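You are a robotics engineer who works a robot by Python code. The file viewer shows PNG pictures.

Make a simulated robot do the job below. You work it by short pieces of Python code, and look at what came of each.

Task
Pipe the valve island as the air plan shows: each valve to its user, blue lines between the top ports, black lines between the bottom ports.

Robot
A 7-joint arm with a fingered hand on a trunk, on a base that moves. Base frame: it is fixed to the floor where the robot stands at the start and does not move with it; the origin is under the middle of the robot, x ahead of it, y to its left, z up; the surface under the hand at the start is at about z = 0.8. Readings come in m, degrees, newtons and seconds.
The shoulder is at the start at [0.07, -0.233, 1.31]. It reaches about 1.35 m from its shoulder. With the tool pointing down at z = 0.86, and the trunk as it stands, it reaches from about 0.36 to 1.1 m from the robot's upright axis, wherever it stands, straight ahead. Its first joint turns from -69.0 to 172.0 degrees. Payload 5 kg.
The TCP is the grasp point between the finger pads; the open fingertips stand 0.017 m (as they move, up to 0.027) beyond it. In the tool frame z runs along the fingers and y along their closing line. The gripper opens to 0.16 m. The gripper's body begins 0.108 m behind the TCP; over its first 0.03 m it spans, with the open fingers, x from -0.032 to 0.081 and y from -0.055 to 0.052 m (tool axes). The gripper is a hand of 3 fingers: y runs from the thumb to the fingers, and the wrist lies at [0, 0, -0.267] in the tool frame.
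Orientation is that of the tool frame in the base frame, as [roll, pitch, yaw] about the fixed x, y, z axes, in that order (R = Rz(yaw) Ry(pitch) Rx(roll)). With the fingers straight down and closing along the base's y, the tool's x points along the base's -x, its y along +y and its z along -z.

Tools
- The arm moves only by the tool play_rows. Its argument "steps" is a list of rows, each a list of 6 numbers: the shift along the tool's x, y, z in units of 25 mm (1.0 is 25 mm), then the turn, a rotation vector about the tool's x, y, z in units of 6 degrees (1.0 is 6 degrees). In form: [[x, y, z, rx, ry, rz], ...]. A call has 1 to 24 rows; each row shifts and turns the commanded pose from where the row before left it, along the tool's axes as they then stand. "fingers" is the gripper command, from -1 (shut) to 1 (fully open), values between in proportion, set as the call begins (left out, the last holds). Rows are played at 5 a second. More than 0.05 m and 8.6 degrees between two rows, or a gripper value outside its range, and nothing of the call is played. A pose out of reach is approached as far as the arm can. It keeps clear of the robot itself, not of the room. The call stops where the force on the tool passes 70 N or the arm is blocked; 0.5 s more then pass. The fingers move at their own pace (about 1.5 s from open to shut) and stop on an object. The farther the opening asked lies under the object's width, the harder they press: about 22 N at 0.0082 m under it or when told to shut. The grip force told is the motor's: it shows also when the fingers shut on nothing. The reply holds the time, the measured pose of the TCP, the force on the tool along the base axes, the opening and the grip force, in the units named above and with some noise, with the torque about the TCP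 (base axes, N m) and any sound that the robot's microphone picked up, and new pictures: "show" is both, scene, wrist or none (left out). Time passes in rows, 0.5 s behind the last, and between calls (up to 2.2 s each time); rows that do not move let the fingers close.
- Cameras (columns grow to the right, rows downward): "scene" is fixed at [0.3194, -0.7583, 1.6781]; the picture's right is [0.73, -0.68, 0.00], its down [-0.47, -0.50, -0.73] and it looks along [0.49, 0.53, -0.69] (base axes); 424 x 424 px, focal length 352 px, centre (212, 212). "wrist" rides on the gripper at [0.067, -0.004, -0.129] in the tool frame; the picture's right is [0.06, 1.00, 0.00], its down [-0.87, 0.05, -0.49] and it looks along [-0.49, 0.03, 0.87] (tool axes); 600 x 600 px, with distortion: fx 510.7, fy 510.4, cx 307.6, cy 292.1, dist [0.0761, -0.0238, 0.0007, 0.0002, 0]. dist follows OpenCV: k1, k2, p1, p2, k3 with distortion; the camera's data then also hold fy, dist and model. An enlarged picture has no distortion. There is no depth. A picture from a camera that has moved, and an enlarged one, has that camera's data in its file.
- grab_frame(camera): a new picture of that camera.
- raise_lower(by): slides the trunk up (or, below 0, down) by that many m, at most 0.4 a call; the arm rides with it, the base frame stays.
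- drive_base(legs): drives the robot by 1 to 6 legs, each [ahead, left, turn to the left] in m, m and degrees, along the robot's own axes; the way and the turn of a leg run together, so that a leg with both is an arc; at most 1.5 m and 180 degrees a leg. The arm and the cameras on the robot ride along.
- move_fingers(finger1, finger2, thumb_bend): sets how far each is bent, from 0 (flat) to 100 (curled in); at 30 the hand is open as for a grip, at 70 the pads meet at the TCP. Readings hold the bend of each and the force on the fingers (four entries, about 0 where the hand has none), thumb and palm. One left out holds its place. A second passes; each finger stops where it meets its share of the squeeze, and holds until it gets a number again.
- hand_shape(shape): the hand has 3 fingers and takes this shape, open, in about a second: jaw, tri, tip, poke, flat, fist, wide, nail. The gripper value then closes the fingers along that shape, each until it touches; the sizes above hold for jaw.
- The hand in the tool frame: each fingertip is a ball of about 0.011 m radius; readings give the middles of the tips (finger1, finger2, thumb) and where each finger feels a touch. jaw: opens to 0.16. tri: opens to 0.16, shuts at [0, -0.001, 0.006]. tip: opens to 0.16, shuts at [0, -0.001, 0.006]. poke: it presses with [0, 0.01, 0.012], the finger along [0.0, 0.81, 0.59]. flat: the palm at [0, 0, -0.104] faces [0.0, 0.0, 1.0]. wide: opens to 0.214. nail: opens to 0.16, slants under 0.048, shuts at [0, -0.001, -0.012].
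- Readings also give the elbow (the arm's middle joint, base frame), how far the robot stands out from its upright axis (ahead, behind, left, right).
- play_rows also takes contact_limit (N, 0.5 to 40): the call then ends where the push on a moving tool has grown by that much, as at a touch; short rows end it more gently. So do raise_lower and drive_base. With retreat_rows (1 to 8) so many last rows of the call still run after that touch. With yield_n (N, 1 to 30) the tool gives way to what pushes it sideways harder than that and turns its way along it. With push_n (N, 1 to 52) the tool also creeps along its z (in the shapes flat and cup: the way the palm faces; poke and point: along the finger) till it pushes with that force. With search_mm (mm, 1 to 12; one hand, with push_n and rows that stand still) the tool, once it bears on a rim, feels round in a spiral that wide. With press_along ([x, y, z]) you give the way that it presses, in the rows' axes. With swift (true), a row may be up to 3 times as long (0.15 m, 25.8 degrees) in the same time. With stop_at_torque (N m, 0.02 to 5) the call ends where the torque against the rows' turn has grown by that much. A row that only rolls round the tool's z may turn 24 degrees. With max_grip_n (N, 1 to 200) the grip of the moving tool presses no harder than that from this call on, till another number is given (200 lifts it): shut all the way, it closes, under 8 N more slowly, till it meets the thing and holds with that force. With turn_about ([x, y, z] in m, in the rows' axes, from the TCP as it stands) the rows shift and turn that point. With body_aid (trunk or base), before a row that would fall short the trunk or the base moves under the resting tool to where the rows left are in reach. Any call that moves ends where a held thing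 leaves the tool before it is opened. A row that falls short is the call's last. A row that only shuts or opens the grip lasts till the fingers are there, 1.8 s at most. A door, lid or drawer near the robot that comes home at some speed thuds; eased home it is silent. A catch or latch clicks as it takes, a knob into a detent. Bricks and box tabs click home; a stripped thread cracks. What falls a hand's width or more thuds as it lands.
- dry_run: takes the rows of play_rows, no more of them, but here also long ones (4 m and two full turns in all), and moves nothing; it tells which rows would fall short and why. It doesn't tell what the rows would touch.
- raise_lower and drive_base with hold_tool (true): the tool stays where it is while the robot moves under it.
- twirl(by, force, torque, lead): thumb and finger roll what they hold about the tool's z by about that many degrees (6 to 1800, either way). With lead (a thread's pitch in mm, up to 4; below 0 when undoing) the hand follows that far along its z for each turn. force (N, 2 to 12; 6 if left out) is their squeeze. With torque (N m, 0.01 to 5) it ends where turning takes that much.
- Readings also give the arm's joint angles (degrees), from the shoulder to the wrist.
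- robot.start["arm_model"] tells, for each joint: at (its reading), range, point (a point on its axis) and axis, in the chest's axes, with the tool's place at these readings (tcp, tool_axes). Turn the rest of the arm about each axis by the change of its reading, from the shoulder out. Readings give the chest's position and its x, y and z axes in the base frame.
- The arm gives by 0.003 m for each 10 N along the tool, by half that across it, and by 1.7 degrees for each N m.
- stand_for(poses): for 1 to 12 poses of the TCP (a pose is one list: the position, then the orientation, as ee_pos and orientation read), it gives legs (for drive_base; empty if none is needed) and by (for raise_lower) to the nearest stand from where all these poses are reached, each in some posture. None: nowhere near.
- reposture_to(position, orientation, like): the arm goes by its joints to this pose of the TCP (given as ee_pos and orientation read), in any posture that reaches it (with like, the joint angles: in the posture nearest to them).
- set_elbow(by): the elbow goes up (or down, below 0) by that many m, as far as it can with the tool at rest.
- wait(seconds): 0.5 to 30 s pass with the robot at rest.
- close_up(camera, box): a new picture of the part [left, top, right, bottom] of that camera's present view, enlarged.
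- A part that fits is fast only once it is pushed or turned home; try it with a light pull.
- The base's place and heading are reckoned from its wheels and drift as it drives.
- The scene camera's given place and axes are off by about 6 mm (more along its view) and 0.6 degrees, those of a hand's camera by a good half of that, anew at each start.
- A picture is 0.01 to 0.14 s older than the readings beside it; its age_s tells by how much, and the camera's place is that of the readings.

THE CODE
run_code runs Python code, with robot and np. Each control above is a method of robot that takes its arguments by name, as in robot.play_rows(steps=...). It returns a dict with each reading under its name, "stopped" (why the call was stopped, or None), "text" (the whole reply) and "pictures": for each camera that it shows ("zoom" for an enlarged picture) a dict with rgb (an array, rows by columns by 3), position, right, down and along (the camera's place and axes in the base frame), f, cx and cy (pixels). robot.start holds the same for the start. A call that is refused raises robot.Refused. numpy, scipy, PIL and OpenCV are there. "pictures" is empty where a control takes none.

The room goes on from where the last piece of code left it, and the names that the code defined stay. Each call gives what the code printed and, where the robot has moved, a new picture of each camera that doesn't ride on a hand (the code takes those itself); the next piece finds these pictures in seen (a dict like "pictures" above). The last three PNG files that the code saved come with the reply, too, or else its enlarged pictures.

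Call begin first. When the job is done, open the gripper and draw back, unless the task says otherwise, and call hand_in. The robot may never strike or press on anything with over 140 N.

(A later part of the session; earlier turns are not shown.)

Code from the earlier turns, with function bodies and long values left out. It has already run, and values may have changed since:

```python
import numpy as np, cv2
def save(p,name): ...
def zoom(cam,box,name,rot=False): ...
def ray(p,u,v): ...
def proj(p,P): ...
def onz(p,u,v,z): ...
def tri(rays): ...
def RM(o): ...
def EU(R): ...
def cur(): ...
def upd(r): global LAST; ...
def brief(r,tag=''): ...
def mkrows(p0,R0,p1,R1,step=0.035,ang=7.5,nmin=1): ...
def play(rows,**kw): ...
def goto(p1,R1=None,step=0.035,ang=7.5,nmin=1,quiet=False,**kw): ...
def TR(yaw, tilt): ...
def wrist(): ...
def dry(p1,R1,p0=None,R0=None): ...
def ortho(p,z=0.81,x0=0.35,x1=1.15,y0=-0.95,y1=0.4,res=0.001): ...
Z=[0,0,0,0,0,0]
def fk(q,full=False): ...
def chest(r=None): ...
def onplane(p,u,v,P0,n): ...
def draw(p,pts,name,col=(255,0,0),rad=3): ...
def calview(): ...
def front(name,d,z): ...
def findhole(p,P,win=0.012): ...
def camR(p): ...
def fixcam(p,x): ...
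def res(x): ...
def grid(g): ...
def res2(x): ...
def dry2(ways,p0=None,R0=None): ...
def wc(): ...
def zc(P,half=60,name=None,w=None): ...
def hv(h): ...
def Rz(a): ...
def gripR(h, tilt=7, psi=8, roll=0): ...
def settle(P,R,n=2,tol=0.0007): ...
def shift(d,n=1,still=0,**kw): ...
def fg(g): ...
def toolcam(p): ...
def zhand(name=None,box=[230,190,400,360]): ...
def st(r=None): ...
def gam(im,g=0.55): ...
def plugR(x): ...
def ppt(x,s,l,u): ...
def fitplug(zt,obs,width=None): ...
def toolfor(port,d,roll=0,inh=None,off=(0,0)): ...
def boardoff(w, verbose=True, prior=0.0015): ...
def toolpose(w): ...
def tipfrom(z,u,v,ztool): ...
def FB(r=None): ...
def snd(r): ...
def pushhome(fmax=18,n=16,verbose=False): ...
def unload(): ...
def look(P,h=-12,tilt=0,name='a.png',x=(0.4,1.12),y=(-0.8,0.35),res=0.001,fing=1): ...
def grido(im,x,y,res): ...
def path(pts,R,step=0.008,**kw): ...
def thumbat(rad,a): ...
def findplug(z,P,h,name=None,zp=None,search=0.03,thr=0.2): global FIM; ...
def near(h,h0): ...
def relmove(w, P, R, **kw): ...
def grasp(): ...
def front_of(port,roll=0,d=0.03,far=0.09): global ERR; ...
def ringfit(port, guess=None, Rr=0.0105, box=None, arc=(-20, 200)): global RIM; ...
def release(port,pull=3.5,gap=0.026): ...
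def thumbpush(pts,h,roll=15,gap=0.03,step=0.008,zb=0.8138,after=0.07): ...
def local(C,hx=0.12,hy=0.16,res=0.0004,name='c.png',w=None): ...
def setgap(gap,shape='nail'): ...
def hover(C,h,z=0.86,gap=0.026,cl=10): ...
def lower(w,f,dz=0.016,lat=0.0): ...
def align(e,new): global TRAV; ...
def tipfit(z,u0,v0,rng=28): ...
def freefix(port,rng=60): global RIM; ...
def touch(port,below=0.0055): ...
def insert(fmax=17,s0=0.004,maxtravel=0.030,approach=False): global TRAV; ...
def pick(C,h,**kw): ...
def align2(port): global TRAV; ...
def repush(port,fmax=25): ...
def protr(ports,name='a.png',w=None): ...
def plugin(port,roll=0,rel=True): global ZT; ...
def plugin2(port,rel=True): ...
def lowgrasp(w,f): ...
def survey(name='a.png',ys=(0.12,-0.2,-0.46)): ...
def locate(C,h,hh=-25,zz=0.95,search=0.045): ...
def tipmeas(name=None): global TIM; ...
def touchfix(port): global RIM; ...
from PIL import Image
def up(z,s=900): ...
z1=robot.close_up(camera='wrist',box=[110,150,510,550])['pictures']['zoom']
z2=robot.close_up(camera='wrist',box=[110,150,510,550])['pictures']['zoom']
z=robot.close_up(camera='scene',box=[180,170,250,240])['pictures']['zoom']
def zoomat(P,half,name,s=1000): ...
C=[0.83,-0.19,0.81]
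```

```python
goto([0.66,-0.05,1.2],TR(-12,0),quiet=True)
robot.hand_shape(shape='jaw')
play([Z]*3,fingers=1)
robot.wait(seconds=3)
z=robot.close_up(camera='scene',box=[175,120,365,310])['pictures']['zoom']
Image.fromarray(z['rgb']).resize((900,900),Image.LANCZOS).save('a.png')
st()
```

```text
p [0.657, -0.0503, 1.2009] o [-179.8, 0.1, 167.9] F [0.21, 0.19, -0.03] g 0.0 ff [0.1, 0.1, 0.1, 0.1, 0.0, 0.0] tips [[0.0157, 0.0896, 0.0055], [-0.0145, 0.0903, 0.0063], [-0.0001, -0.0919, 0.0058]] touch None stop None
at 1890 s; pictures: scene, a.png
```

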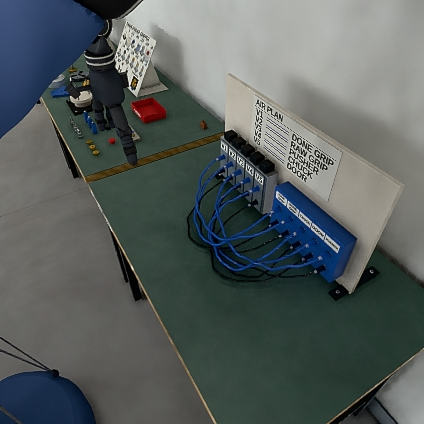

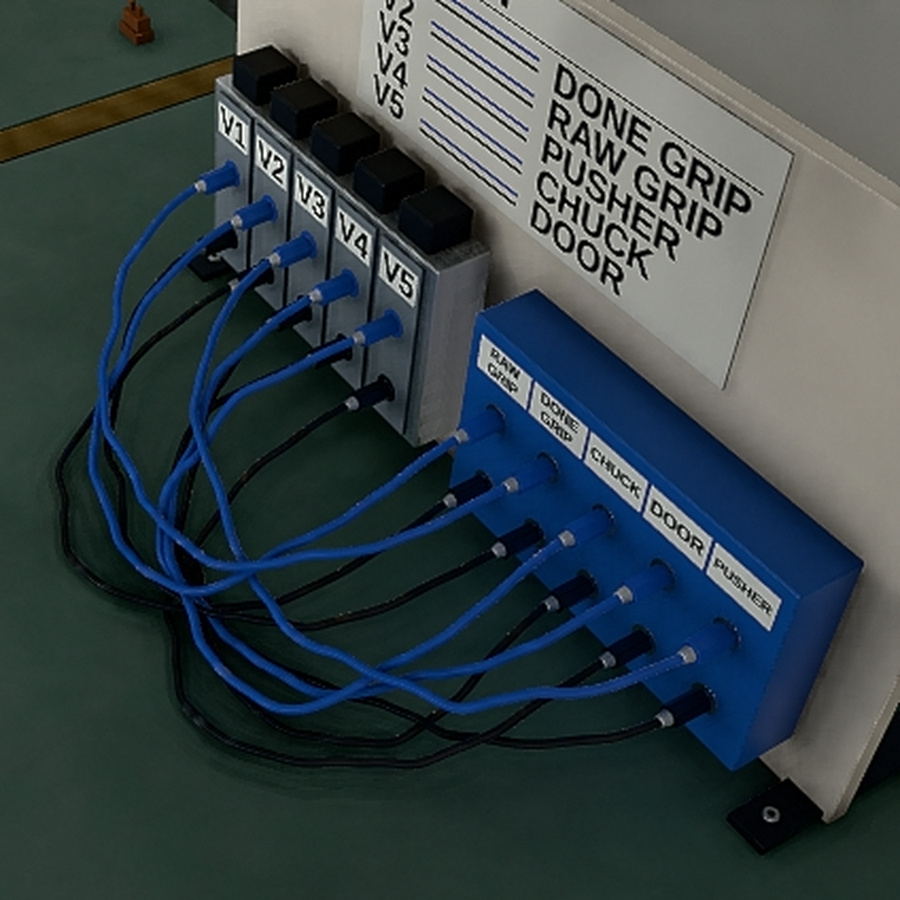

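Request:
hand_in()

```text
Handed in.
```

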